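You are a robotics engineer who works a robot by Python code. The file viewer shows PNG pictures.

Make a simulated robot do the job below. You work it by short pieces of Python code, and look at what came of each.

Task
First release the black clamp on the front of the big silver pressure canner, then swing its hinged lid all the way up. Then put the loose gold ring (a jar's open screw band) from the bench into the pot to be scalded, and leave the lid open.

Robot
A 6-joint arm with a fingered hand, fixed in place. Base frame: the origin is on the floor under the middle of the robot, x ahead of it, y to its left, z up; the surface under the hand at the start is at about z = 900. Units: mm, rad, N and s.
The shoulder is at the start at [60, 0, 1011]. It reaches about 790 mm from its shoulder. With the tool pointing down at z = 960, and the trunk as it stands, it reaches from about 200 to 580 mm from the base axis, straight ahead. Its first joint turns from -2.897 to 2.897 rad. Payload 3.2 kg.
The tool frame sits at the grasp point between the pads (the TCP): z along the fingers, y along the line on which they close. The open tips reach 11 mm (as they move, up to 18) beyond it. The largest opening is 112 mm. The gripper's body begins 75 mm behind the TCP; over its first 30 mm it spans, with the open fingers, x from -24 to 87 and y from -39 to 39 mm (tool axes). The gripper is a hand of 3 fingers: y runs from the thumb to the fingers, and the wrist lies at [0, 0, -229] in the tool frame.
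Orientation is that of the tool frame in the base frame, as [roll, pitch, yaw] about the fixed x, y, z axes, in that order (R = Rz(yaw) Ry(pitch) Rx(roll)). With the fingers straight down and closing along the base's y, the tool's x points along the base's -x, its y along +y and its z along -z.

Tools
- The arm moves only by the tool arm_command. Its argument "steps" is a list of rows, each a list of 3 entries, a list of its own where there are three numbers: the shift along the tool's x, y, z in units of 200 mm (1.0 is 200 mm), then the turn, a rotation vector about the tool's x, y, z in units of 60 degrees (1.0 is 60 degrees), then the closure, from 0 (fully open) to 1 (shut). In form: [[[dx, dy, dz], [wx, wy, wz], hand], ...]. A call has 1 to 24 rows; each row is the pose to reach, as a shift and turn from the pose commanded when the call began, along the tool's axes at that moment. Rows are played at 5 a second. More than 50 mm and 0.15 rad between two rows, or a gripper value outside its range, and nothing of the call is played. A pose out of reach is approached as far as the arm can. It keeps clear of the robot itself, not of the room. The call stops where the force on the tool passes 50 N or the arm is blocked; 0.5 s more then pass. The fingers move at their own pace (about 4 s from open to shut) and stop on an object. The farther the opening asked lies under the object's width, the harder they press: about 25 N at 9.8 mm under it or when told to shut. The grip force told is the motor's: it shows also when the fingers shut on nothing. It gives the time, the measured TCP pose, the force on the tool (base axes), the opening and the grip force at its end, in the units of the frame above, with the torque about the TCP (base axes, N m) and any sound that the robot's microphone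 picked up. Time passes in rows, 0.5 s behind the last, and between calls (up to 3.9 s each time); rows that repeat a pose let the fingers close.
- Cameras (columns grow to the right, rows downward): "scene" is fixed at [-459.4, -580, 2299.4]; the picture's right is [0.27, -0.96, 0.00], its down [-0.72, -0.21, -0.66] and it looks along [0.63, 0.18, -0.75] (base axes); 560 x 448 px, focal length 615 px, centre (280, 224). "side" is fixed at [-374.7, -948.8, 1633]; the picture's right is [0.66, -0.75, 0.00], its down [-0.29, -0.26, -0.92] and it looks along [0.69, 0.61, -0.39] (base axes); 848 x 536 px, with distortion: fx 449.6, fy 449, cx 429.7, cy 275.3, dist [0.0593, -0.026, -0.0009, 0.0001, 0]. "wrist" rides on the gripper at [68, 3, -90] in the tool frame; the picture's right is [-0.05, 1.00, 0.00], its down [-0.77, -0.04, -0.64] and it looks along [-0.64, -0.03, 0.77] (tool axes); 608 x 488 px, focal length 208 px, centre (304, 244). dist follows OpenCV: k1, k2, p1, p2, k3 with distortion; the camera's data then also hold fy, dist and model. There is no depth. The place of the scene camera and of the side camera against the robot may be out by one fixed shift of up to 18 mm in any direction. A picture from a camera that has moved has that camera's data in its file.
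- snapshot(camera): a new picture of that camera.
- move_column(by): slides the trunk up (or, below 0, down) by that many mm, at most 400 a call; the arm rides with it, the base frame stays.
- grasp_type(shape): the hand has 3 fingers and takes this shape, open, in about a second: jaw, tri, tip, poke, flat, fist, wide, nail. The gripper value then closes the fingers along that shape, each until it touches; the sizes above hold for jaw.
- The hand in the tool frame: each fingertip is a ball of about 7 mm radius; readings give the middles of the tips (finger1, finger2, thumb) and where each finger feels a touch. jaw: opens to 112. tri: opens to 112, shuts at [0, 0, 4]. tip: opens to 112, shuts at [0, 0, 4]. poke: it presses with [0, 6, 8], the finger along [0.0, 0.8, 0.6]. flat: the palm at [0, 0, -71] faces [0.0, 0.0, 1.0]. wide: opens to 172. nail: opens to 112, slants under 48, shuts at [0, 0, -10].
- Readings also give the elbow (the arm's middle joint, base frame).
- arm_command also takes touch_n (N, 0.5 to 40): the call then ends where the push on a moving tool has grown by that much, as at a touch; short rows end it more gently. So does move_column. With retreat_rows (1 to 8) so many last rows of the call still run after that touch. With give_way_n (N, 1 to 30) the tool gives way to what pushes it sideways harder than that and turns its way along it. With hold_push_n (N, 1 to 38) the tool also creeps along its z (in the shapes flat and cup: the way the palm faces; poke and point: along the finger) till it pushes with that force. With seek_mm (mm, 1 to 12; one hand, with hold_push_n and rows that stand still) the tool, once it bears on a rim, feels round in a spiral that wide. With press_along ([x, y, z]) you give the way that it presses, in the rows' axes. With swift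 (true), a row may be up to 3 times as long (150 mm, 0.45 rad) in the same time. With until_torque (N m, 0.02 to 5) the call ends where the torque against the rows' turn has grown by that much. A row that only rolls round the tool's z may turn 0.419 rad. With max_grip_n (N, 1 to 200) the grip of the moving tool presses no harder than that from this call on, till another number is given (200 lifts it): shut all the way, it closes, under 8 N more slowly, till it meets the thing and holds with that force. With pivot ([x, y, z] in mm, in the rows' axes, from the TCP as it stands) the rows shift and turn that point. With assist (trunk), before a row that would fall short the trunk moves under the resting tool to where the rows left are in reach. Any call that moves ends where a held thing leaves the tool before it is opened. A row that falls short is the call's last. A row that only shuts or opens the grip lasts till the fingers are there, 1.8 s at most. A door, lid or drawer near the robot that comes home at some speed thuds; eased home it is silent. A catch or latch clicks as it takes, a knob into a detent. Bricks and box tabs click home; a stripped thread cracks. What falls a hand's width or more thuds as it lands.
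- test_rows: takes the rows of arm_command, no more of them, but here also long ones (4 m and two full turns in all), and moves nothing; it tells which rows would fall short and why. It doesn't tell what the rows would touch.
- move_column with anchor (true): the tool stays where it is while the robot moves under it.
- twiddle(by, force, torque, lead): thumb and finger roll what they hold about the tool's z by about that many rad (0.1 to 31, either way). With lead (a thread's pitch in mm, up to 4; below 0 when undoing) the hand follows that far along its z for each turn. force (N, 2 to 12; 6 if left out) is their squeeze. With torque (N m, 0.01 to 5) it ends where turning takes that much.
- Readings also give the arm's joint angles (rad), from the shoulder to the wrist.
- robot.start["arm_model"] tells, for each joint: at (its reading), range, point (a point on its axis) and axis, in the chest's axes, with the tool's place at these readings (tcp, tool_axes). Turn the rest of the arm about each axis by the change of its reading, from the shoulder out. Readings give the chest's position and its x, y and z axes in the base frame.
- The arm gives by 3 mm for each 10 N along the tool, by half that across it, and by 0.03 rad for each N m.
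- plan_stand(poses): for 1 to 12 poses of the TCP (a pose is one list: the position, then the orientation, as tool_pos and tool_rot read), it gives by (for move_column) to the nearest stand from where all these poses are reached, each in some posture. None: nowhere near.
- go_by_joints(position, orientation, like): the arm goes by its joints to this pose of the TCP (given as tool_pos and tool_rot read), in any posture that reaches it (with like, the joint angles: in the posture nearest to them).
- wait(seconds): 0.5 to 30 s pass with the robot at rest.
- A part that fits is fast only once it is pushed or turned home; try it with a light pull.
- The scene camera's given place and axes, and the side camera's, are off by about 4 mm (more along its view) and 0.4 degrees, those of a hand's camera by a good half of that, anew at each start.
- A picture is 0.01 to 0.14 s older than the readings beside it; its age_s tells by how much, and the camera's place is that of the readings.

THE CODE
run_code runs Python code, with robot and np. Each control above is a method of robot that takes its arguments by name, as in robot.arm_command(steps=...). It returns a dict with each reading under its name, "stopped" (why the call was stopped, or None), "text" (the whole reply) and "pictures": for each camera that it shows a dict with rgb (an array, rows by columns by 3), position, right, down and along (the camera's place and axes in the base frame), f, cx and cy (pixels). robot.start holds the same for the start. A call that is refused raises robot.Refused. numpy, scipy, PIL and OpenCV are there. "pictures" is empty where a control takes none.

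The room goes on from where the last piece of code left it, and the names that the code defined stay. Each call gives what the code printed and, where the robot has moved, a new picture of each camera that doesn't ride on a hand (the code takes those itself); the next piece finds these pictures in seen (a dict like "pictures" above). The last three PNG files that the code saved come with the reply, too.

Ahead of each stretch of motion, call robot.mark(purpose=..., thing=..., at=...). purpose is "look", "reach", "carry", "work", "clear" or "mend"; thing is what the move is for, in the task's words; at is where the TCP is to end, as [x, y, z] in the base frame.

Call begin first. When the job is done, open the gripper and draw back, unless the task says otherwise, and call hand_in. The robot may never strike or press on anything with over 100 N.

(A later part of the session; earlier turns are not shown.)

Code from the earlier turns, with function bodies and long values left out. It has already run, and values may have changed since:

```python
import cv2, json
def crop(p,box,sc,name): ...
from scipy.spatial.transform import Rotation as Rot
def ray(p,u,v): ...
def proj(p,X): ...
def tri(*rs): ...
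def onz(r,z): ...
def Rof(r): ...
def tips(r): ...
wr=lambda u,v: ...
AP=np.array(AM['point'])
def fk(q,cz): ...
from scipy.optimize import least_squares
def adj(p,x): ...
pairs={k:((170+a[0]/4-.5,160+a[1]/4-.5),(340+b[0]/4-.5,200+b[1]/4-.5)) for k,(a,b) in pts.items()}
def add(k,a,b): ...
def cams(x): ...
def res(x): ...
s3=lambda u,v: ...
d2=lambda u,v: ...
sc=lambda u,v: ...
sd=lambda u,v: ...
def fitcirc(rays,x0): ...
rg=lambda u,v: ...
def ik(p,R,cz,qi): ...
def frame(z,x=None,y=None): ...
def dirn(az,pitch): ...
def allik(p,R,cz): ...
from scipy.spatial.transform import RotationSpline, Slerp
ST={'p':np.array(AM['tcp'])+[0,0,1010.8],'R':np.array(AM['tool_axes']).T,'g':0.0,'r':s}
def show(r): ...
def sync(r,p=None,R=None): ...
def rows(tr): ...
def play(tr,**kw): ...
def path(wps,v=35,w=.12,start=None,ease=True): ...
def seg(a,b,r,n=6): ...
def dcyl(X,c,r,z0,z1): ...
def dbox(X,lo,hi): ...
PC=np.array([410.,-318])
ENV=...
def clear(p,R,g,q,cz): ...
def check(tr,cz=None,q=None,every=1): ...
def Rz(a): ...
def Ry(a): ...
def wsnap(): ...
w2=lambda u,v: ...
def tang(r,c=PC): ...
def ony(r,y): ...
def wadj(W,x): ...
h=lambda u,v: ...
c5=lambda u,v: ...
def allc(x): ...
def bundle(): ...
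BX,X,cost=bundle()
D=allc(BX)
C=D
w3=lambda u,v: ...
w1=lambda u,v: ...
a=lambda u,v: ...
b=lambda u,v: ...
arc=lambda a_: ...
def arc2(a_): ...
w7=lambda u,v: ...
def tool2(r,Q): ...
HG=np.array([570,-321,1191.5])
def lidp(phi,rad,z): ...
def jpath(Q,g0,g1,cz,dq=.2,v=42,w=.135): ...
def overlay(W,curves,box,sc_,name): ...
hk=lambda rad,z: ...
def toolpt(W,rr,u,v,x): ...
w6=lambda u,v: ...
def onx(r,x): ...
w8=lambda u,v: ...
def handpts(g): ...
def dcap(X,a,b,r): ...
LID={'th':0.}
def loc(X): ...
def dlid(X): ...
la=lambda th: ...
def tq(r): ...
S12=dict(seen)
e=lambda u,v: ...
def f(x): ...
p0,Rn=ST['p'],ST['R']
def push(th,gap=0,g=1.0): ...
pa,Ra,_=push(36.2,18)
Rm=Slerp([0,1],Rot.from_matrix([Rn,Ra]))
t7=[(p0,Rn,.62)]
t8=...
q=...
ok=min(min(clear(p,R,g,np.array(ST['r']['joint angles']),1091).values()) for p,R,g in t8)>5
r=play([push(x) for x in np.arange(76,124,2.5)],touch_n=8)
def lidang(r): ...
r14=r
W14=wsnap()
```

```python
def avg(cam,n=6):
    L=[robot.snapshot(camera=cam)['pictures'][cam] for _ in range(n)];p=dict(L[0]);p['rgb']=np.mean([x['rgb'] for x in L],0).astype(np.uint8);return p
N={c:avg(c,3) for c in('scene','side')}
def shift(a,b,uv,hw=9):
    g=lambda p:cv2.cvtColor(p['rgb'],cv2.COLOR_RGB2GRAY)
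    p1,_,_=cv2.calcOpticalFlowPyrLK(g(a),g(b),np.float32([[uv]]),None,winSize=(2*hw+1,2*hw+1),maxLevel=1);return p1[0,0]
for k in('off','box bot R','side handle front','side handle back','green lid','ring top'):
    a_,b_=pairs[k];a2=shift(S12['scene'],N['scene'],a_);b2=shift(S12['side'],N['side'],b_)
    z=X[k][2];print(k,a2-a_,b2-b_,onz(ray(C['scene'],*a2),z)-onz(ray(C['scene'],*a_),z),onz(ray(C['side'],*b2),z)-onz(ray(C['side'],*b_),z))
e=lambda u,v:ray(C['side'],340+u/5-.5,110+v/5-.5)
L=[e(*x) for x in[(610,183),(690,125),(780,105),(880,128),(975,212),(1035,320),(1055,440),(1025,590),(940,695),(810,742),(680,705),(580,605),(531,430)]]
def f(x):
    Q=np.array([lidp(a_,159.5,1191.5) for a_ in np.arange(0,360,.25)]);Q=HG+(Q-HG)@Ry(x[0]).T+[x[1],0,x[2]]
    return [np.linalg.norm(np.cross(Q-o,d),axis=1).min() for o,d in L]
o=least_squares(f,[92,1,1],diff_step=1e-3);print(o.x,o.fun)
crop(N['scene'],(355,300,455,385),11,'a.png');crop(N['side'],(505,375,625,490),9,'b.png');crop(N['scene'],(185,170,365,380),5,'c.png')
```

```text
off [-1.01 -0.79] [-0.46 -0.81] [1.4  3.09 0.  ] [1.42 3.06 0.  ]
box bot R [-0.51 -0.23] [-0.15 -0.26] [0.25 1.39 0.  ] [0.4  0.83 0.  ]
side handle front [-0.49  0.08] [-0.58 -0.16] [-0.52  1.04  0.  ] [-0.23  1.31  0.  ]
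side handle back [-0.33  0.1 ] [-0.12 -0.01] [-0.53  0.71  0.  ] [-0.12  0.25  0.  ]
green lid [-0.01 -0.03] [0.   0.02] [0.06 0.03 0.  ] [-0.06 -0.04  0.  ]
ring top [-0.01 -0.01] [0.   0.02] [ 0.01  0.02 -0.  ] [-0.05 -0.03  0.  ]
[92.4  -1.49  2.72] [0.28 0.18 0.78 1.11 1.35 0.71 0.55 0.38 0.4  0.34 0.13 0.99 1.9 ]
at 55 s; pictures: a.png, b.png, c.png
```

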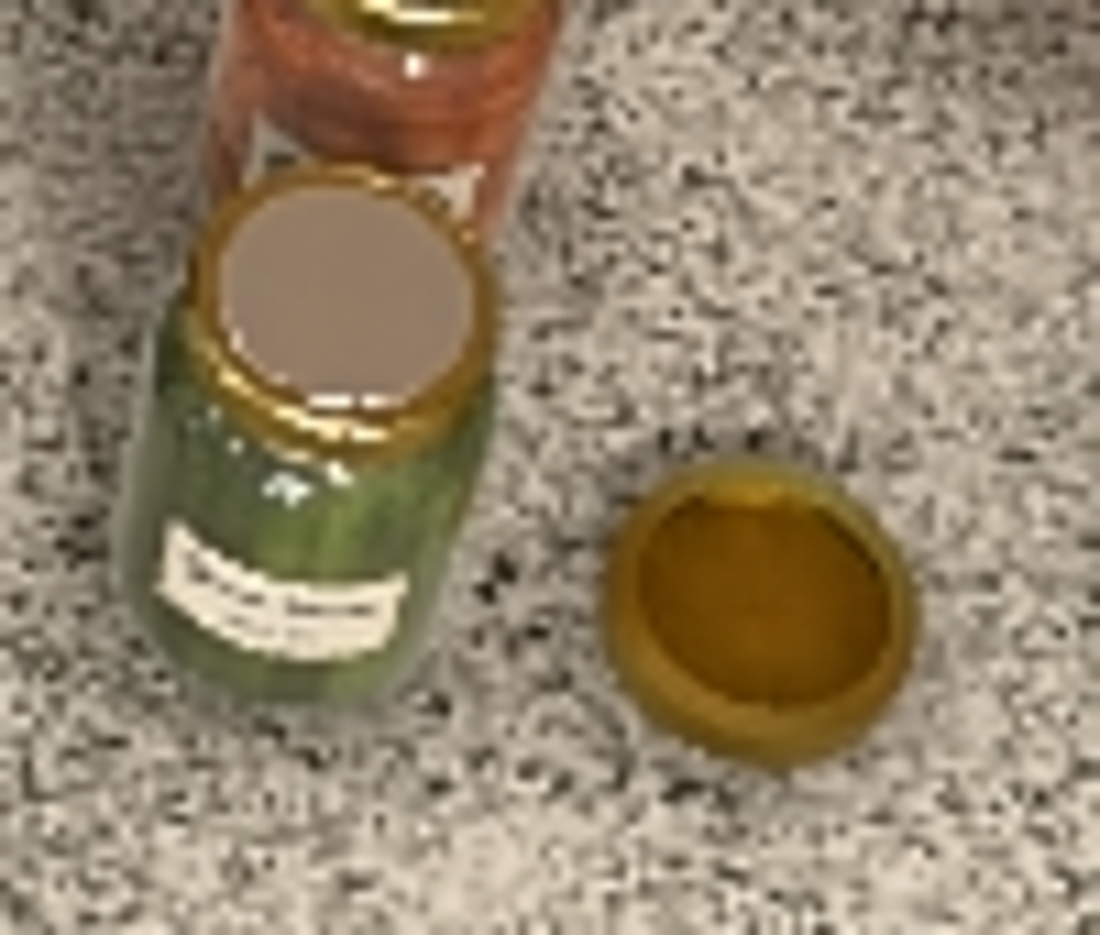

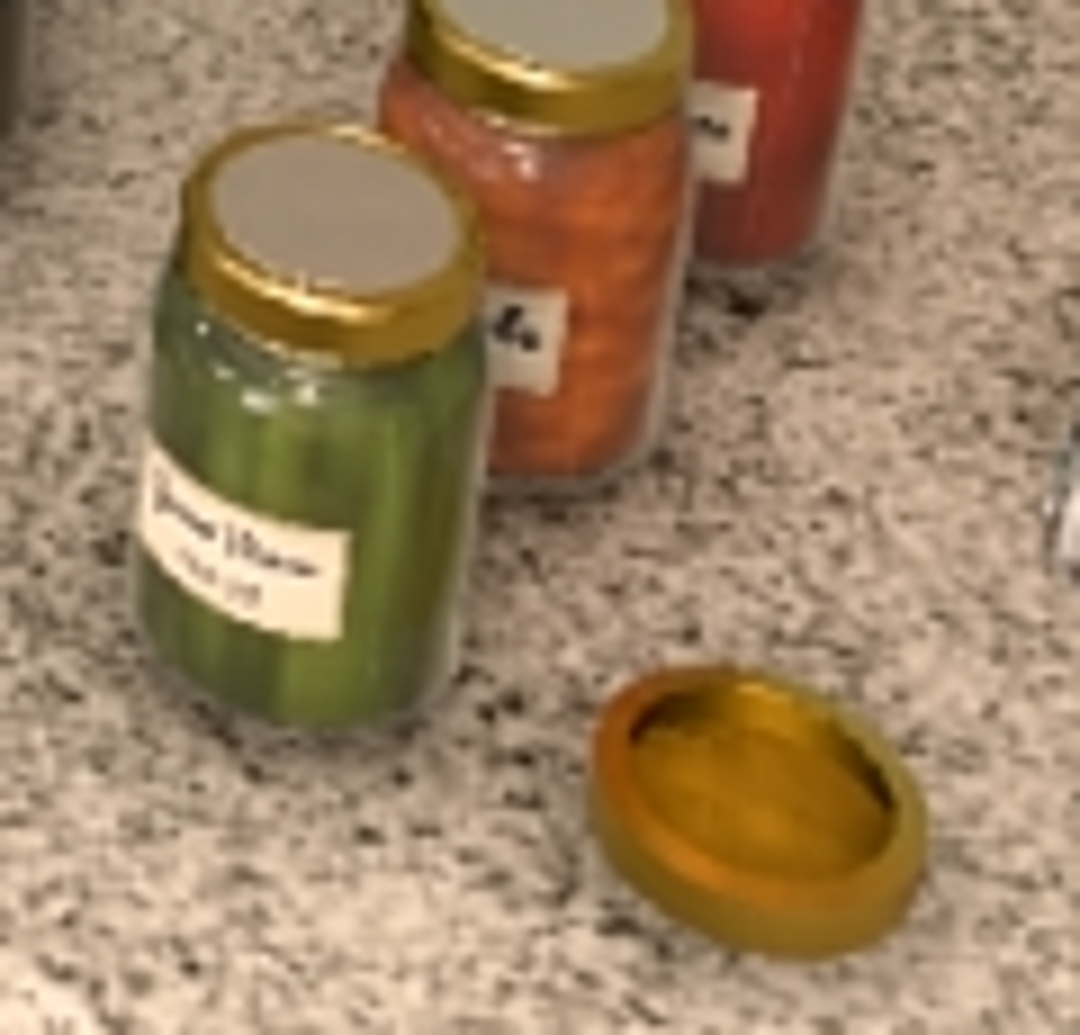

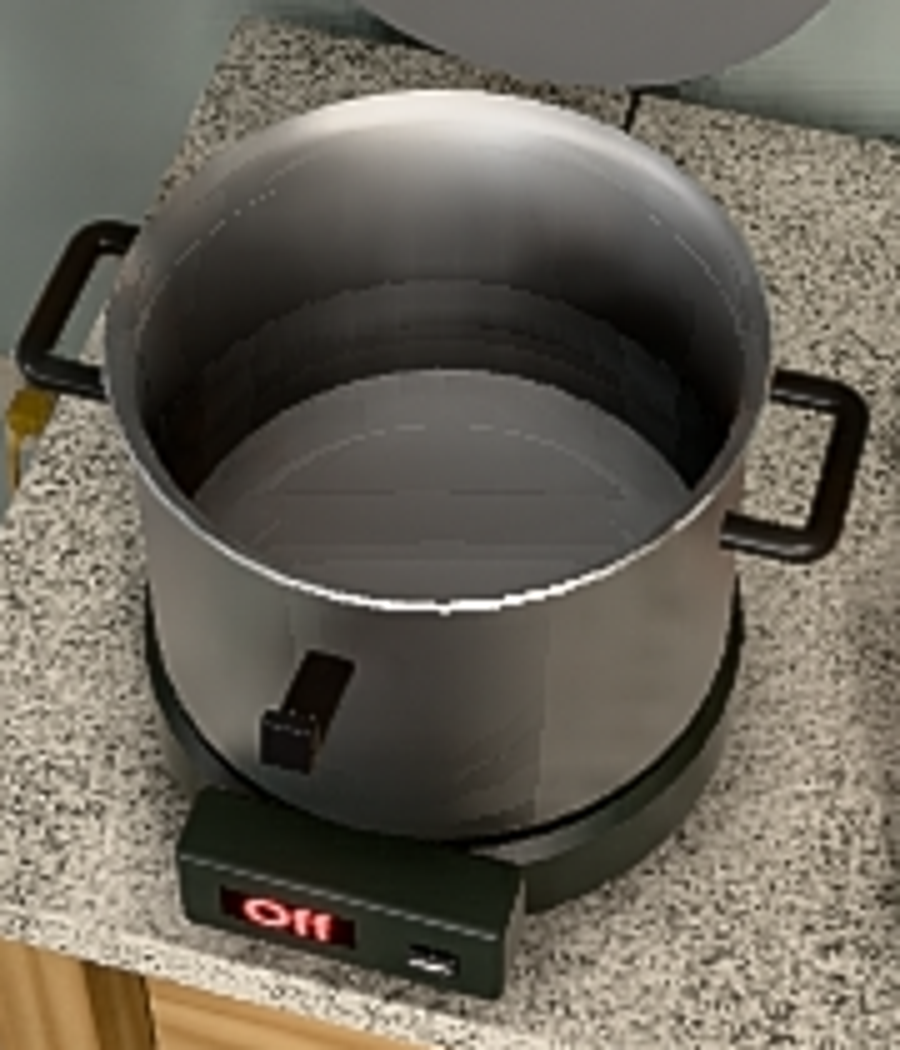

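```python
LID['th']=92.4
ra=lambda u,v:ray(C['scene'],355+u/11-.5,300+v/11-.5)
rb=lambda u,v:ray(C['side'],505+u/9-.5,375+v/9-.5)
rc=lambda u,v:ray(C['scene'],185+u/5-.5,170+v/5-.5)
rg=lambda u,v:ray(C['side'],560+u/14-.5,435+v/14-.5)
print('ring in',fitcirc([rg(*p) for p in[(212,310),(270,237),(380,222),(520,275),(615,385),(600,480),(480,522),(340,475),(240,385)]]+[ra(*p) for p in[(639,590),(892,600),(770,706),(690,502),(845,515),(680,672),(860,672)]],[364,-724,912,30]))
print('ring out top',fitcirc([rg(*p) for p in[(153,310),(210,222),(330,193),(450,217),(580,290),(660,390)]]+[ra(*p) for p in[(607,590),(650,500),(765,457),(870,498),(920,600)]],[364,-724,912,35]))
print('ring out bot',fitcirc([rg(*p) for p in[(148,430),(220,540),(340,622),(480,652),(600,615),(662,520)]]+[ra(*p) for p in[(612,665),(670,742),(765,770),(860,735),(910,660)]],[364,-724,897,35]))
JC=np.array([345,-620.5])
for r_ in[ra(115,560),ra(150,350),ra(492,420),ra(440,620),rb(130,580),rb(150,330),rb(492,400),rb(462,640)]: print('jar',*tang(r_,JC))
def onwall(r,R=146):
    o,d=r;oo=o[:2]-PC;A_=d[:2]@d[:2];B_=oo@d[:2];t=(-B_+np.sqrt(B_*B_-A_*(oo@oo-R*R)))/A_;return o+t*d
print('floor',onwall(rc(445,368)),onwall(rc(280,420)),onwall(rc(620,425)),'water',onwall(rc(445,278)))
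print('box',tri(rc(505,905),ray(C['side'],340+350/4-.5,200+808/4-.5)),tri(rc(180,850),ray(C['side'],340+150/4-.5,200+692/4-.5)))
print('strainer',tri(s3(1390,1035),d2(1250,868)))
circ=lambda c,r_,z:[[c[0]+r_*np.cos(a_),c[1]+r_*np.sin(a_),z] for a_ in np.linspace(0,6.28,40)]
RC=np.array([362,-728.5])
overlay(D['W3'],[circ(RC,35,914),circ(RC,28,914),circ(JC,41,900)],(420,150,540,240),9,'a.png')
```

```text
ring in (array([ 361.4 , -729.23,  917.04,   28.04]), array([-0.6, -0.5, -0.1, -0.1,  0.4,  0.6,  0.2, -1.9, -2. ,  1.6, -0.2,
        1.1, -0.6,  0.5,  2.8, -1.1]))
ring out top (array([ 362.33, -729.24,  913.75,   35.69]), array([ 0.1,  0.3,  0.3, -0.3, -0.5, -0.3,  0.8, -1.8,  0.6,  1.7, -0.8]))
ring out bot (array([ 361.62, -728.67,  900.48,   35.69]), array([-0.9, -1.1,  0.1,  0.3, -0.4,  0.9, -0.2,  2. ,  0.9, -1.5, -0.1]))
jar 36.8 [ 344.67 -583.67  890.17]
jar 38.5 [ 344.57 -581.98  983.92]
jar 37.4 [ 341.94 -657.77  992.7 ]
jar 38.3 [ 341.83 -658.63  903.5 ]
jar 37.1 [ 327.88 -587.64  907.27]
jar 37.7 [ 327.55 -587.09  982.85]
jar 40.3 [ 360.08 -657.87  982.39]
jar 40.6 [ 360.18 -658.16  911.05]
floor [ 550.21 -280.29  983.67] [ 495.12 -202.38  978.26] [ 542.75 -381.77  976.82] water [ 550.44 -281.11 1059.83]
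box (array([ 248.6 , -394.02,  955.34]), [5.5, 5.5]) (array([ 233.67, -234.6 ,  965.58]), [1.1, 1.1])
strainer (array([ 321.92, -795.15, 1055.98]), [2.6, 2.6])
at 55 s; pictures: a.png
```

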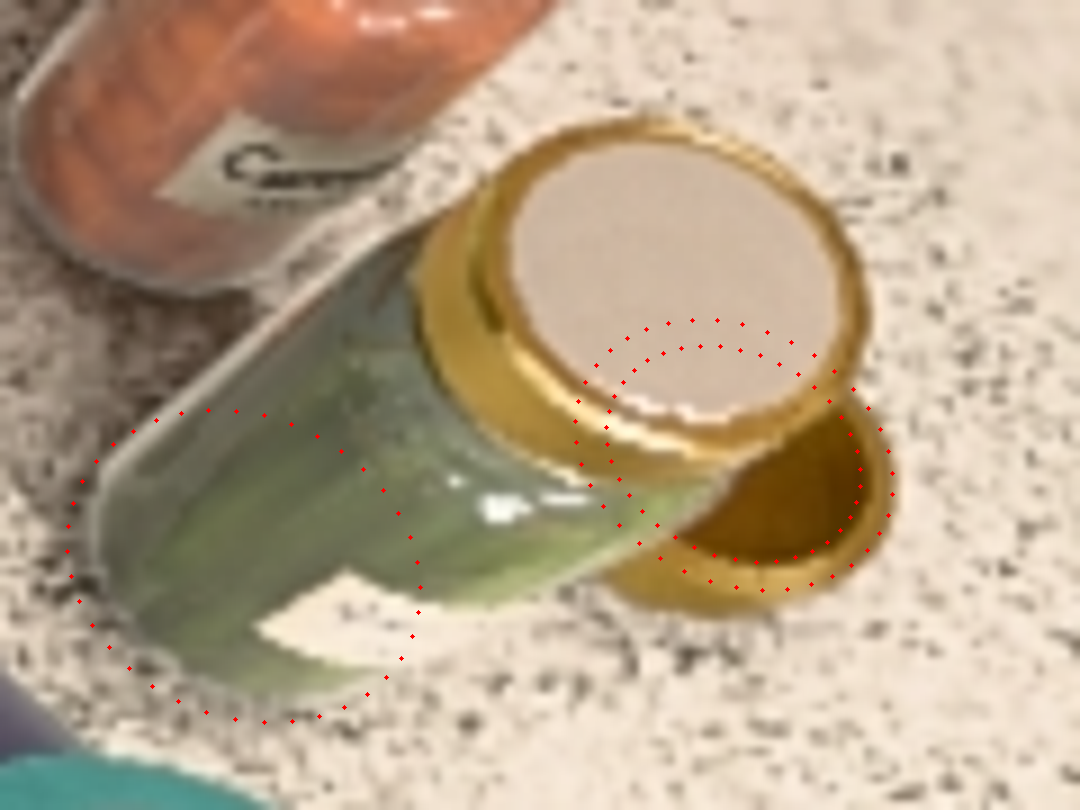

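```python
from scipy.optimize import minimize
RC=np.array([362,-729.]);JC=np.array([344.5,-621]);ZT=914.5;ZC=898.5
def dring(X,c=None):
    c=RC if c is None else c
    a=np.abs(np.linalg.norm(X[:,:2]-c,axis=1)-31.75)-3.75;b=X[:,2]-ZT
    return np.hypot(np.maximum(a,0),np.maximum(b,0))+np.minimum(np.maximum(a,b),0)
ENV['jar']=lambda X:dcyl(X,JC,39,890,1025)
ENV['counter']=lambda X:dbox(X,[216,-2000,700],[870,-50,ZC])
ENV['box']=lambda X:dbox(X,[226,-404,890],[275,-228,968])
ENV['clamp']=lambda X:dbox(X,[173,-332,1146],[242,-304,1193])
ENV['snout']=lambda X:np.minimum(dcap(X,[322,-800,1056],[322,-1000,1056],30),dcyl(X,np.array([335,-845]),48,890,1030))
def dpot(X):
    rr=np.linalg.norm(X[:,:2]-PC,axis=1);Q=np.c_[rr,X[:,2]]
    return np.min([dcap(Q,[148,900],[148,1180],2.5),dcap(Q,[148,1180],[155,1189],2.5),dcap(Q,[0,977],[148,977],3)],0)
ENV['pot']=dpot
ENV['hL']=lambda X:dbox(X,[355,-172,1142],[465,-119,1160]);ENV['hR']=lambda X:dbox(X,[355,-523,1142],[465,-470,1160])
def ori(az,pitch,ro):
    z=dirn(az,pitch);left=np.cross([0,0,1],z);left/=np.linalg.norm(left);up=np.cross(z,left);ro=np.radians(ro)
    return frame(z,x=up*np.cos(ro)+left*np.sin(ro))
def dense(g):
    H=handpts(g);h=7+56*(1-g);d=np.interp(g,[0,.5,.82,1],[58.3,39,23.5,17]);m=np.interp(g,[0,.5,.82,1],[45.5,46.4,37.5,33])
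    return np.r_[H[np.r_[0:21,27:len(H)]],seg([0,-d,-14],[0,-h,4.5],7,10),seg([0,-m,-40],[0,-d,-14],8,10)]
def sol(Lmax,cz,ro0,jc=6):
    def un(x):
        R=ori(*x[3:6]);g=x[6]/100;p=x[:3]-R@np.array([0,-(7+56*(1-g)),4.5]);return p,R,g
    def con(x):
        p,R,g=un(x);H=dense(g);Y=p+H[:,:3]@R.T
        return np.r_[Lmax-np.linalg.norm(p-228.7*R[:,2]-[60,0,cz]),ENV['jar'](Y)-H[:,3]-jc,ENV['counter'](Y)-H[:,3]-4,dring(Y)-H[:,3],24-np.linalg.norm(x[:2]-RC)]
    o=minimize(lambda x:x[2],[352,-722,920,-62,14,ro0,0],constraints={'type':'ineq','fun':con},bounds=[(None,None)]*6+[(0,100)],method='SLSQP',options={'maxiter':200})
    return o.x,un(o.x),con(o.x).min()
for Lm in(552,556,559,561):
    for ro0 in(15,50):
        x,_,c=sol(Lm,1010,ro0);print(Lm,x,round(c,2))
print(np.linalg.norm(AP[3]-AP[1])+np.linalg.norm(AP[5]-AP[3]))
```

```text
552 [ 348.93 -720.84  917.36  -74.62   18.63    1.53    0.  ] -0.0
552 [ 349.65 -722.76  917.4   -73.6    14.1     8.48    0.  ] -0.0
556 [ 349.53 -723.14  916.35  -74.64   20.01    1.15    0.  ] -0.0
556 [ 349.92 -723.65  916.33  -74.5    19.44    1.17    0.  ] -0.0
559 [ 350.09 -724.11  915.7   -74.48   21.2     1.43    0.  ] -0.0
559 [ 350.09 -724.11  915.7   -74.48   21.2     1.43    0.  ] -0.0
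561 [ 350.09 -724.26  915.32  -74.53   22.43    1.59    0.  ] -0.0
561 [ 350.09 -724.25  915.32  -74.53   22.43    1.59    0.  ] -0.0
561.0452610032946
at 55 s; pictures: none, as the robot has not moved
```

```python
CZ=958
TLo=np.array([0,-63,4.5])
def planar(tip,L,ro,cz=None,tl=TLo,daz=0):
    cz=cz or CZ;tip=np.array(tip,float)
    def f(x):
        R=ori(x[0]+daz,x[1],ro);w=tip-R@tl-228.7*R[:,2]-[60,0,cz]
        return [np.linalg.norm(w)-L,(np.degrees(np.arctan2(w[1],w[0]))-x[0])*10]
    x=least_squares(f,[-73,30]).x;R=ori(x[0]+daz,x[1],ro);return tip-R@tl,R,x
for tip in([349,-721,917],[348,-722,917],[346,-722,917],[348,-723.5,917]):
    for L in(555,557):
        p,R,x=planar(tip,L,5);H=dense(0);Y=p+H[:,:3]@R.T
        q,e=ik(p,R,CZ,[1.27,1.25,0,.5,-.05,.2,1.4])
        print(tip,L,x,q[[0,1,3,4,5,6]],'ring %.1f'%(dring(Y)-H[:,3]).min(),{k:v for k,v in clear(p,R,0,q,CZ).items() if v<25})
# true commanded pose after the stop
ths=np.arange(88,97,.05);k=np.argmin([np.linalg.norm(push(t)[0]-ST['p']) for t in ths]);print(ths[k],push(ths[k])[0],ST['p'])
qn=np.array(r14['joint angles'])
tb_=(ST['p']+[-25,8,0],ST['R'],1.0);qb=ik(tb_[0],tb_[1],1091,qn)[0]
qe=np.array([1.50,1.2,0,.55,-.1,.36,1.38])
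t9=[(ST['p']+[-8,2,0],ST['R'],1.0),tb_]+jpath([qb,[.55,.2,0,1.3,-1.3,.62,1.35],[1.2,.62,0,.95,-.35,.5,1.25],qe],1,0,1091,v=48)
q=check(t9);print(len(t9))
print(robot.test_rows(steps=rows(t9[::-2][::-1]))['text'])
p,R,x=planar([348,-722,917],557,5)
print(robot.test_rows(steps=rows(t9[::-2][::-1]+[(p+[0,0,1091-CZ],R,0)]))['text'])
```

```text
[349, -721, 917] 555 [-72.79  17.8 ] [ 1.27  1.25  0.54 -0.03  0.1   1.46] ring -0.3 {'box': 22, 'counter': 6, 'jar': 8}
[349, -721, 917] 557 [-72.79  19.02] [ 1.27  1.27  0.49 -0.04  0.17  1.44] ring -0.1 {'box': 23, 'counter': 8, 'jar': 8}
[348, -722, 917] 555 [-72.88  17.44] [ 1.27  1.26  0.54 -0.03  0.09  1.46] ring -0.4 {'box': 22, 'counter': 5, 'jar': 9}
[348, -722, 917] 557 [-72.88  18.69] [ 1.27  1.27  0.49 -0.04  0.16  1.45] ring -0.2 {'box': 23, 'counter': 7, 'jar': 9}
[346, -722, 917] 555 [-73.03  17.91] [ 1.27  1.25  0.54 -0.03  0.11  1.46] ring -0.9 {'box': 24, 'counter': 6, 'jar': 11}
[346, -722, 917] 557 [-73.03  19.13] [ 1.27  1.27  0.49 -0.05  0.17  1.44] ring -0.7 {'counter': 8, 'jar': 11}
[348, -723.5, 917] 555 [-72.92  16.51] [ 1.27  1.26  0.54 -0.02  0.07  1.47] ring -0.4 {'box': 20, 'counter': 4, 'jar': 10}
[348, -723.5, 917] 557 [-72.92  17.83] [ 1.27  1.28  0.49 -0.04  0.14  1.45] ring -0.1 {'box': 21, 'counter': 6, 'jar': 10}
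92.59999999999974 [ 565.16 -208.26 1417.53] [ 565.1 -208.  1417.6]
0 [ 557. -206. 1418.] [ 0.06  0.24  1.42 -2.15  1.09  1.59] dq0.04 e0 {'lid': 7}
1 [ 540. -200. 1418.] [ 0.05  0.18  1.51 -2.17  1.11  1.6 ] dq0.08 e0 {'lid': 24}
2 [ 535. -242. 1400.] [ 0.15  0.18  1.47 -1.97  0.96  1.53] dq0.20 e0 {}
3 [ 526. -281. 1390.] [ 0.26  0.19  1.43 -1.77  0.83  1.47] dq0.20 e0 {}
4 [ 510. -321. 1387.] [ 0.38  0.19  1.38 -1.58  0.72  1.41] dq0.20 e0 {}
5 [ 486. -361. 1390.] [ 0.5   0.2   1.33 -1.38  0.64  1.37] dq0.19 e0 {}
6 [ 461. -394. 1392.] [ 0.6   0.21  1.28 -1.23  0.6   1.34] dq0.16 e0 {}
7 [ 439. -428. 1384.] [ 0.69  0.23  1.24 -1.08  0.58  1.32] dq0.15 e0 {}
8 [ 417. -462. 1368.] [ 0.78  0.28  1.2  -0.93  0.57  1.3 ] dq0.14 e0 {}
9 [ 395. -497. 1348.] [ 0.87  0.33  1.16 -0.79  0.56  1.29] dq0.14 e0 {}
10 [ 371. -531. 1325.] [ 0.96  0.39  1.11 -0.66  0.54  1.27] dq0.13 e0 {}
11 [ 346. -563. 1302.] [ 1.04  0.46  1.07 -0.55  0.53  1.26] dq0.11 e0 {}
12 [ 318. -595. 1279.] [ 1.11  0.53  1.02 -0.45  0.52  1.25] dq0.10 e0 {}
13 [ 289. -625. 1257.] [ 1.19  0.6   0.96 -0.37  0.5   1.25] dq0.08 e0 {}
14 [ 259. -653. 1234.] [ 1.25  0.68  0.9  -0.3   0.48  1.26] dq0.08 e0 {}
15 [ 231. -679. 1206.] [ 1.31  0.77  0.84 -0.24  0.46  1.27] dq0.09 e0 {}
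16 [ 204. -701. 1174.] [ 1.36  0.86  0.78 -0.2   0.44  1.29] dq0.09 e0 {}
17 [ 178. -720. 1139.] [ 1.4   0.96  0.71 -0.16  0.41  1.31] dq0.09 e0 {}
18 [ 152. -735. 1103.] [ 1.44  1.05  0.65 -0.13  0.39  1.34] dq0.10 e0 {}
19 [ 125. -747. 1065.] [ 1.48  1.15  0.58 -0.11  0.37  1.37] dq0.10 e0 {}
20 [ 112. -751. 1045.] [ 1.5   1.2   0.55 -0.1   0.36  1.38] dq0.05 e0 {}
21
every row is in reach
fingertips at the last pose, as now bent (base frame): [[116.0, -762.0, 1057.0], [114.0, -752.0, 1040.0], [122.0, -754.0, 1049.0]]
every row is in reach
fingertips at the last pose, as now bent (base frame): [[292.0, -745.0, 1068.0], [289.0, -740.0, 1049.0], [296.0, -739.0, 1059.0]]
at 55 s; pictures: scene, side
```

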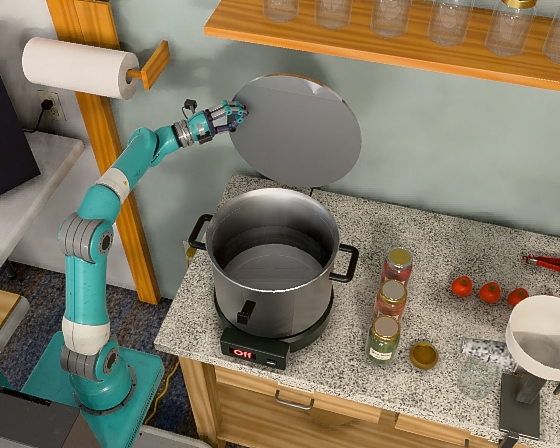

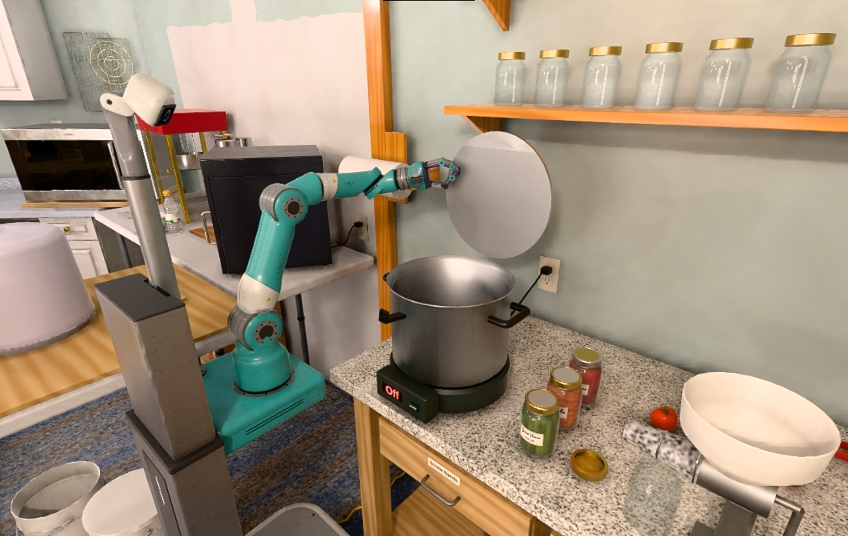

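```python
qe=np.array([1.47,1.15,0,.53,-.09,.32,1.39])
t9=[(ST['p']+[-8,2,0],ST['R'],1.0),tb_]+jpath([qb,[.55,.2,0,1.3,-1.3,.62,1.35],[1.2,.62,0,.95,-.35,.5,1.25],qe],1,0,1091,v=48)
q=check(t9,every=4)
cl=[min(clear(t9[-1][0]-[0,0,d],t9[-1][1],0,q,1091-d).values()) for d in(0,40,80,133)];print(cl)
if min(cl)>15:
    robot.mark(purpose='reach',thing='gold ring',at=list(planar([348,-722,917],557,5)[0]))
    r=play(t9)
    if not r['stopped']:
        r=robot.move_column(by=-133);print(r['text']);ST['p']=ST['p']-[0,0,133];ST['r']=r
        print(ST['p']);r15=r
        W15=wsnap();crop(W15,(0,0,608,488),2,'a.png')
```

```text
0 [ 557. -206. 1418.] [ 0.06  0.24  1.42 -2.15  1.09  1.59] dq0.04 e0 {'lid': 7}
4 [ 510. -320. 1387.] [ 0.38  0.19  1.38 -1.58  0.72  1.41] dq0.20 e0 {}
8 [ 417. -461. 1368.] [ 0.78  0.28  1.2  -0.94  0.57  1.3 ] dq0.14 e0 {}
12 [ 318. -593. 1279.] [ 1.11  0.53  1.02 -0.46  0.52  1.26] dq0.10 e0 {}
16 [ 205. -708. 1182.] [ 1.36  0.88  0.74 -0.18  0.41  1.3 ] dq0.10 e0 {}
19 [ 136. -755. 1100.] [ 1.47  1.15  0.53 -0.09  0.32  1.39] dq0.05 e0 {}
[32, 32, 39, 56]
t: 59.5
tool_pos: [141.7, -756.8, 1105.0]
tool_rot: [2.858, -1.166, -1.159]
wrist_force: [-0.9, 0.0, -0.3]
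ft_torque: [-0.03, 0.02, -0.01]
gripper_width: 111.4
gripper_force: 0.0
shape: tip
fingertips: [[9.1, 63.0, 5.2], [-9.8, 63.7, 4.0], [-0.3, -63.4, 2.5]]
joint angles: [1.464, 1.201, 0.0, 0.407, -0.103, 0.405, 1.349]
elbow: [91.6, -286.0, 1169.3]
joints allow a turn about the tool's z of: [1.571, -4.363]
trunk travel left (down, up): [-575.0, 15.0]
chest position: [0.6, -1.1, 1091.9]
chest axes: [[1.0, 0.0, 0.0], [0.0, 1.0, 0.0], [0.0, 0.0, 1.0]]
err [ 6.14 -1.53  5.15] [0.04 0.48 0.58]
t: 61.7
tool_pos: [140.4, -757.0, 973.1]
tool_rot: [2.857, -1.167, -1.158]
wrist_force: [-0.1, 0.3, -0.3]
ft_torque: [-0.01, -0.01, -0.01]
gripper_width: 111.4
gripper_force: 0.1
shape: tip
fingertips: [[9.1, 63.0, 5.2], [-9.8, 63.7, 4.0], [-0.3, -63.4, 2.5]]
joint angles: [1.466, 1.206, 0.0, 0.387, -0.106, 0.421, 1.346]
elbow: [93.5, -288.1, 1031.9]
trunk travel left (down, up): [-442.0, 148.0]
chest position: [-0.2, -0.3, 958.8]
chest axes: [[1.0, 0.0, 0.0001], [0.0, 1.0, 0.0001], [-0.0001, -0.0001, 1.0]]
[ 135.56 -755.27  966.85]
at 62 s; pictures: scene, side, a.png
```

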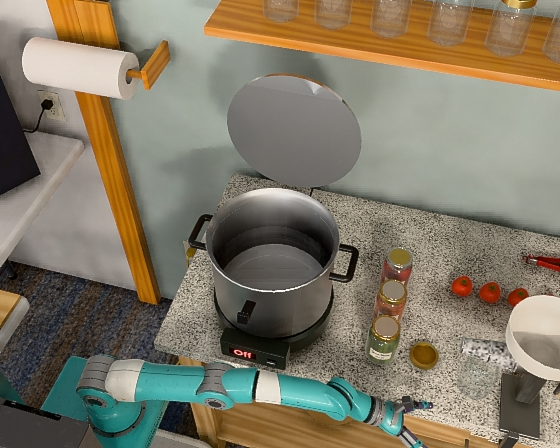

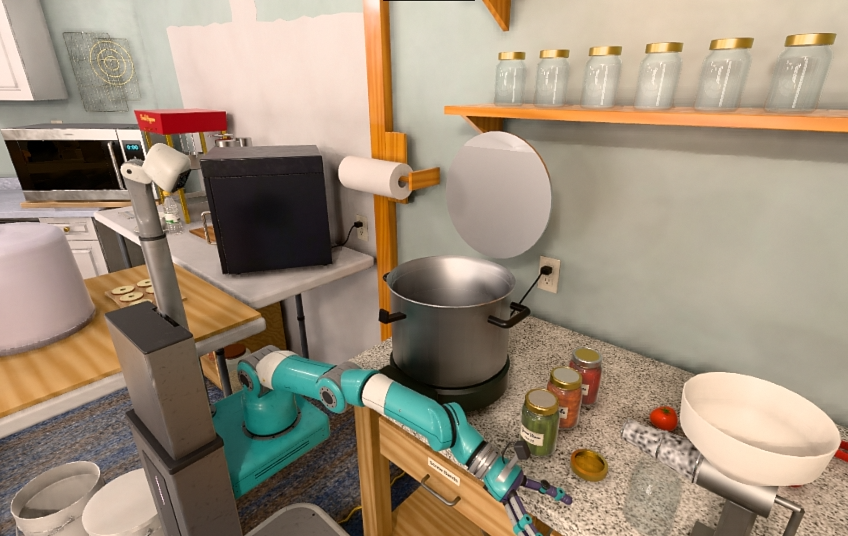

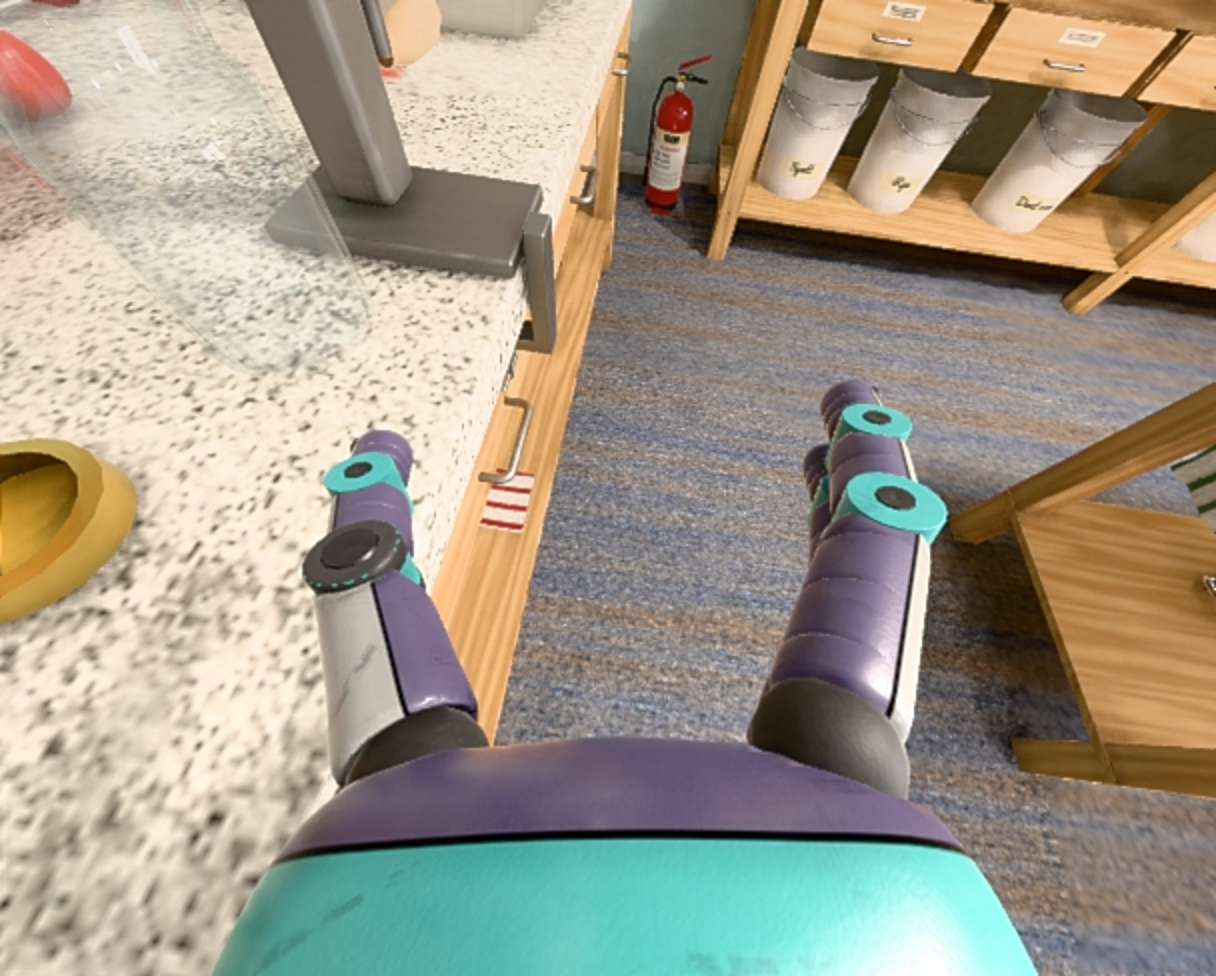

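```python
def best(r):
    pf,Rf,_=fk(np.array(r['joint angles']),r['chest position'][2])
    return (pf+np.array(r['tool_pos']))/2,Rot.from_matrix([Rf,Rof(r)]).mean().as_matrix()
print(fk(np.array(r15['joint angles']),958.5)[0],Rot.from_matrix(best(r15)[1]@ST['R'].T).as_rotvec()*57.3)
ST['p'],ST['R']=best(r15);CZ=958.5
tp0=ST['p']+ST['R']@TLo;print(tp0)
tr=[]
for u in(.08,.25,.45,.65,.82,.94,1):
    tp=tp0+(np.array([328,-729,938])-tp0)*u
    p,R,x=planar(tp,558-1.5*u,5);tr.append((p,R,0))
q=check(tr)
r=play(tr);r16=r
W16=wsnap();A16=wadj(W16,BX[15:21]);print(tips(r),best(r)[0]-ST['p'])
overlay(A16,[circ(RC,35.5,ZT),circ(RC,28,ZT),circ(JC,38.5,905),circ(JC,38.5,960)],(0,0,608,488),2,'a.png')
```

```text
[ 139.53 -758.01  974.17] [-0.03  0.44  0.57]
[ 202.32 -752.31  965.18]
0 [ 150. -756.  970.] [ 1.45  1.18  0.46 -0.09  0.37  1.39] dq0.07 e0 {}
1 [ 171. -754.  965.] [ 1.42  1.18  0.47 -0.09  0.35  1.4 ] dq0.03 e0 {}
2 [ 197. -751.  960.] [ 1.39  1.19  0.48 -0.08  0.32  1.4 ] dq0.03 e0 {}
3 [ 222. -748.  954.] [ 1.36  1.2   0.49 -0.07  0.28  1.41] dq0.04 e0 {}
4 [ 244. -746.  950.] [ 1.33  1.22  0.49 -0.06  0.23  1.43] dq0.05 e0 {}
5 [ 259. -744.  946.] [ 1.31  1.23  0.5  -0.05  0.19  1.44] dq0.04 e0 {}
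6 [ 267. -743.  945.] [ 1.3   1.24  0.5  -0.04  0.17  1.44] dq0.02 e0 {}
t: 63.9
tool_pos: [265.6, -745.7, 944.4]
tool_rot: [2.871, -1.253, -1.017]
wrist_force: [-0.6, -0.7, -0.5]
ft_torque: [0.04, -0.01, -0.02]
gripper_width: 111.4
gripper_force: 0.0
shape: tip
fingertips: [[9.1, 63.0, 5.2], [-9.8, 63.7, 4.0], [-0.3, -63.4, 2.5]]
joint angles: [1.3, 1.248, 0.0, 0.475, -0.063, 0.178, 1.456]
elbow: [137.2, -278.8, 1019.1]
joints allow a turn about the tool's z of: [1.571, -4.538]
trunk travel left (down, up): [-442.0, 148.0]
chest position: [-0.2, -0.3, 958.8]
chest axes: [[1.0, 0.0, 0.0], [0.0, 1.0, 0.0001], [0.0, -0.0001, 1.0]]
err [-1.24 -2.39 -0.2 ] [-0.2  -0.03 -0.09]
[[ 208.37 -771.22  956.74]
 [ 204.29 -765.3   939.21]
 [ 326.61 -729.48  938.07]] [-1.13 -1.9   0.24]
at 64 s; pictures: scene, side, a.png
```

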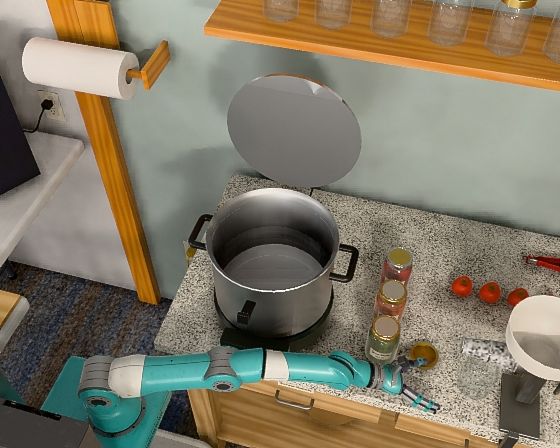

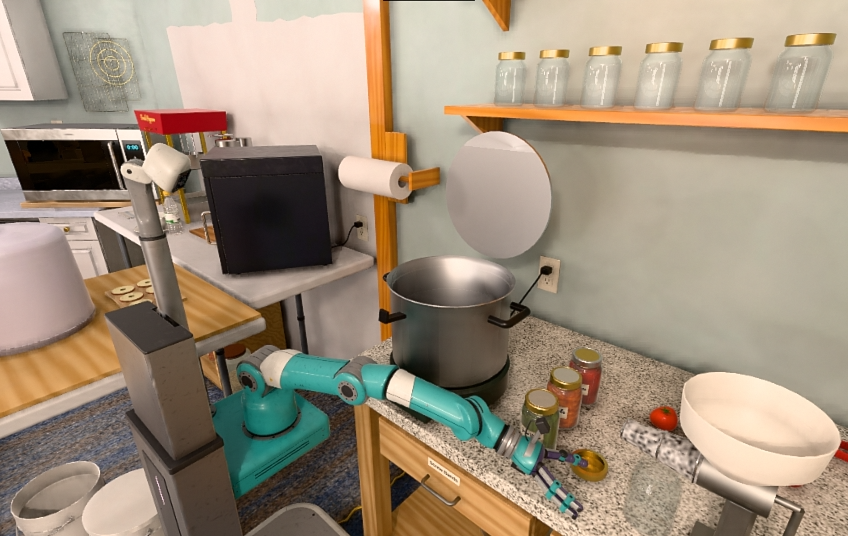

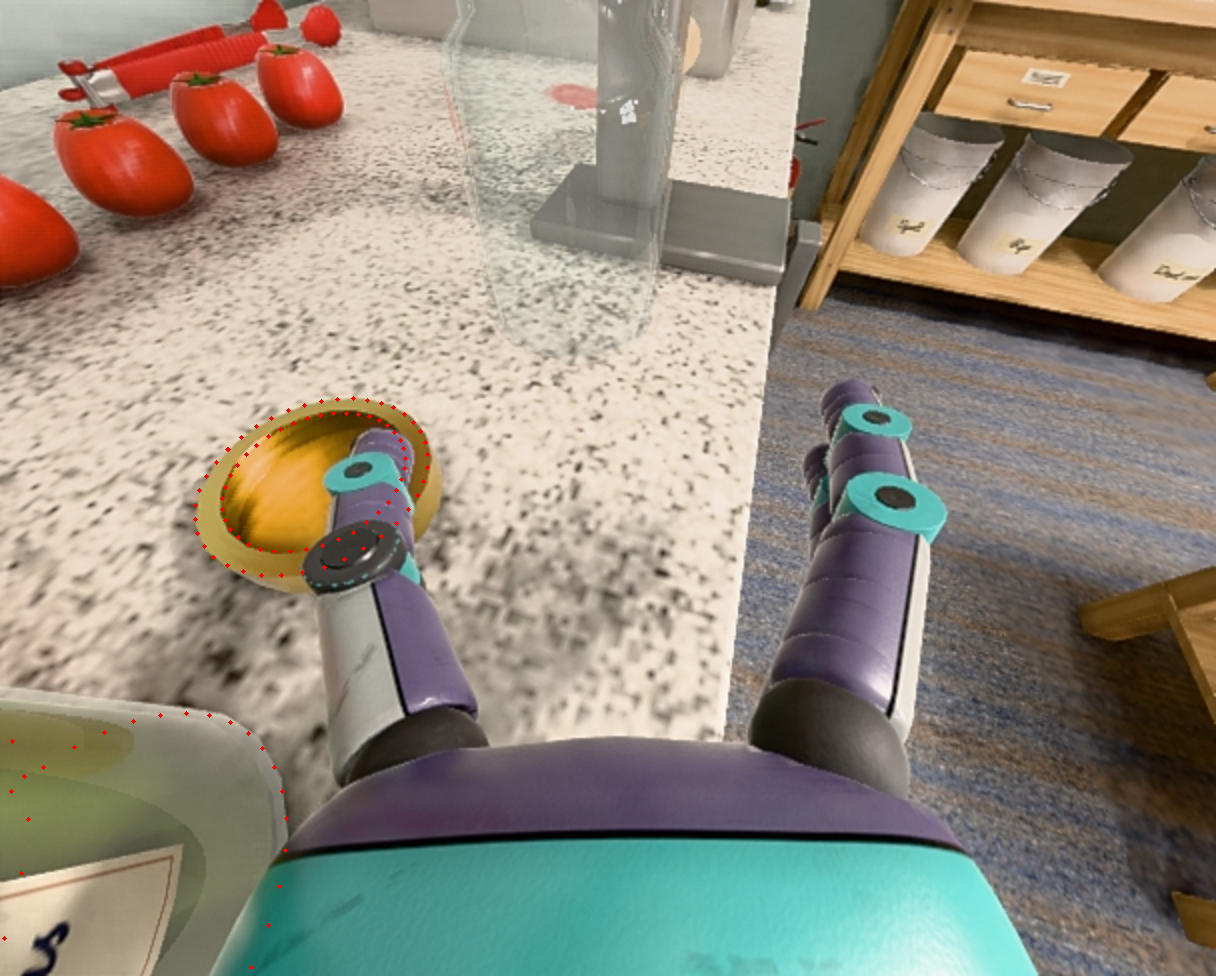

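```python
ST['p']=ST['p']+np.array([-.9,-1.5,.2])
TLo=np.array([0,-63,4.0])
pt=lambda tp,L=558,ro=6:(*planar(tp,L,ro,tl=TLo)[:2],0)
tr=[pt([338,-726,935]),pt([347,-723,928]),pt([348.5,-722.5,922]),pt([348.5,-722.5,919]),pt([348.5,-722.5,917]),pt([348.5,-722.5,915.5])]
q=check(tr)
r=play(tr,touch_n=1.5);r17=r
print(tips(r),best(r)[0]+best(r)[1]@TLo)
W17=wsnap();crop(W17,(60,120,460,440),3,'a.png')
crop(robot.snapshot(camera='side')['pictures']['side'],(490,385,630,520),8,'b.png')
```

```text
0 [ 277. -742.  942.] [ 1.29  1.26  0.45 -0.05  0.19  1.42] dq0.04 e0 {'jar': 19}
1 [ 287. -740.  935.] [ 1.27  1.27  0.45 -0.05  0.18  1.42] dq0.01 e0 {'counter': 18, 'jar': 10}
2 [ 288. -739.  930.] [ 1.27  1.28  0.45 -0.05  0.17  1.42] dq0.01 e0 {'box': 24, 'counter': 13, 'jar': 9}
3 [ 288. -739.  927.] [ 1.27  1.29  0.45 -0.05  0.17  1.43] dq0.00 e0 {'box': 23, 'counter': 10, 'jar': 9}
4 [ 288. -739.  925.] [ 1.27  1.29  0.45 -0.04  0.17  1.43] dq0.00 e0 {'box': 22, 'counter': 8, 'jar': 9}
5 [ 288. -739.  923.] [ 1.27  1.29  0.45 -0.04  0.17  1.43] dq0.00 e0 {'box': 21, 'counter': 7, 'jar': 9}
t: 66.4
tool_pos: [288.1, -738.3, 924.9]
tool_rot: [2.843, -1.232, -0.952]
wrist_force: [-0.2, 0.0, 1.5]
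ft_torque: [0.06, -0.05, -0.01]
gripper_width: 111.4
gripper_force: 0.1
shape: tip
fingertips: [[9.1, 63.0, 5.2], [-9.8, 63.7, 4.0], [0.3, -62.6, 2.6]]
touch: [-, -, [-6.2, -59.8, -11.6]]
joint angles: [1.272, 1.279, 0.0, 0.475, -0.005, 0.162, 1.391]
elbow: [145.1, -280.0, 1010.3]
joints allow a turn about the tool's z of: [1.571, -4.538]
trunk travel left (down, up): [-441.0, 149.0]
chest position: [-0.3, -0.1, 958.8]
chest axes: [[1.0, 0.0, 0.0001], [0.0, 1.0, -0.0001], [-0.0001, 0.0001, 1.0]]
stopped in row 6: the force on the tool changed by as much as was asked; the commanded pose now lies on the row's line, as far along as the tool got
err [-0.03  1.04  1.89] [ 0.1  -0.05  0.21]
[[ 232.14 -766.16  937.99]
 [ 227.5  -760.18  920.61]
 [ 347.71 -720.18  918.24]] [ 348.55 -721.25  917.22]
at 66 s; pictures: scene, side, a.png, b.png
```

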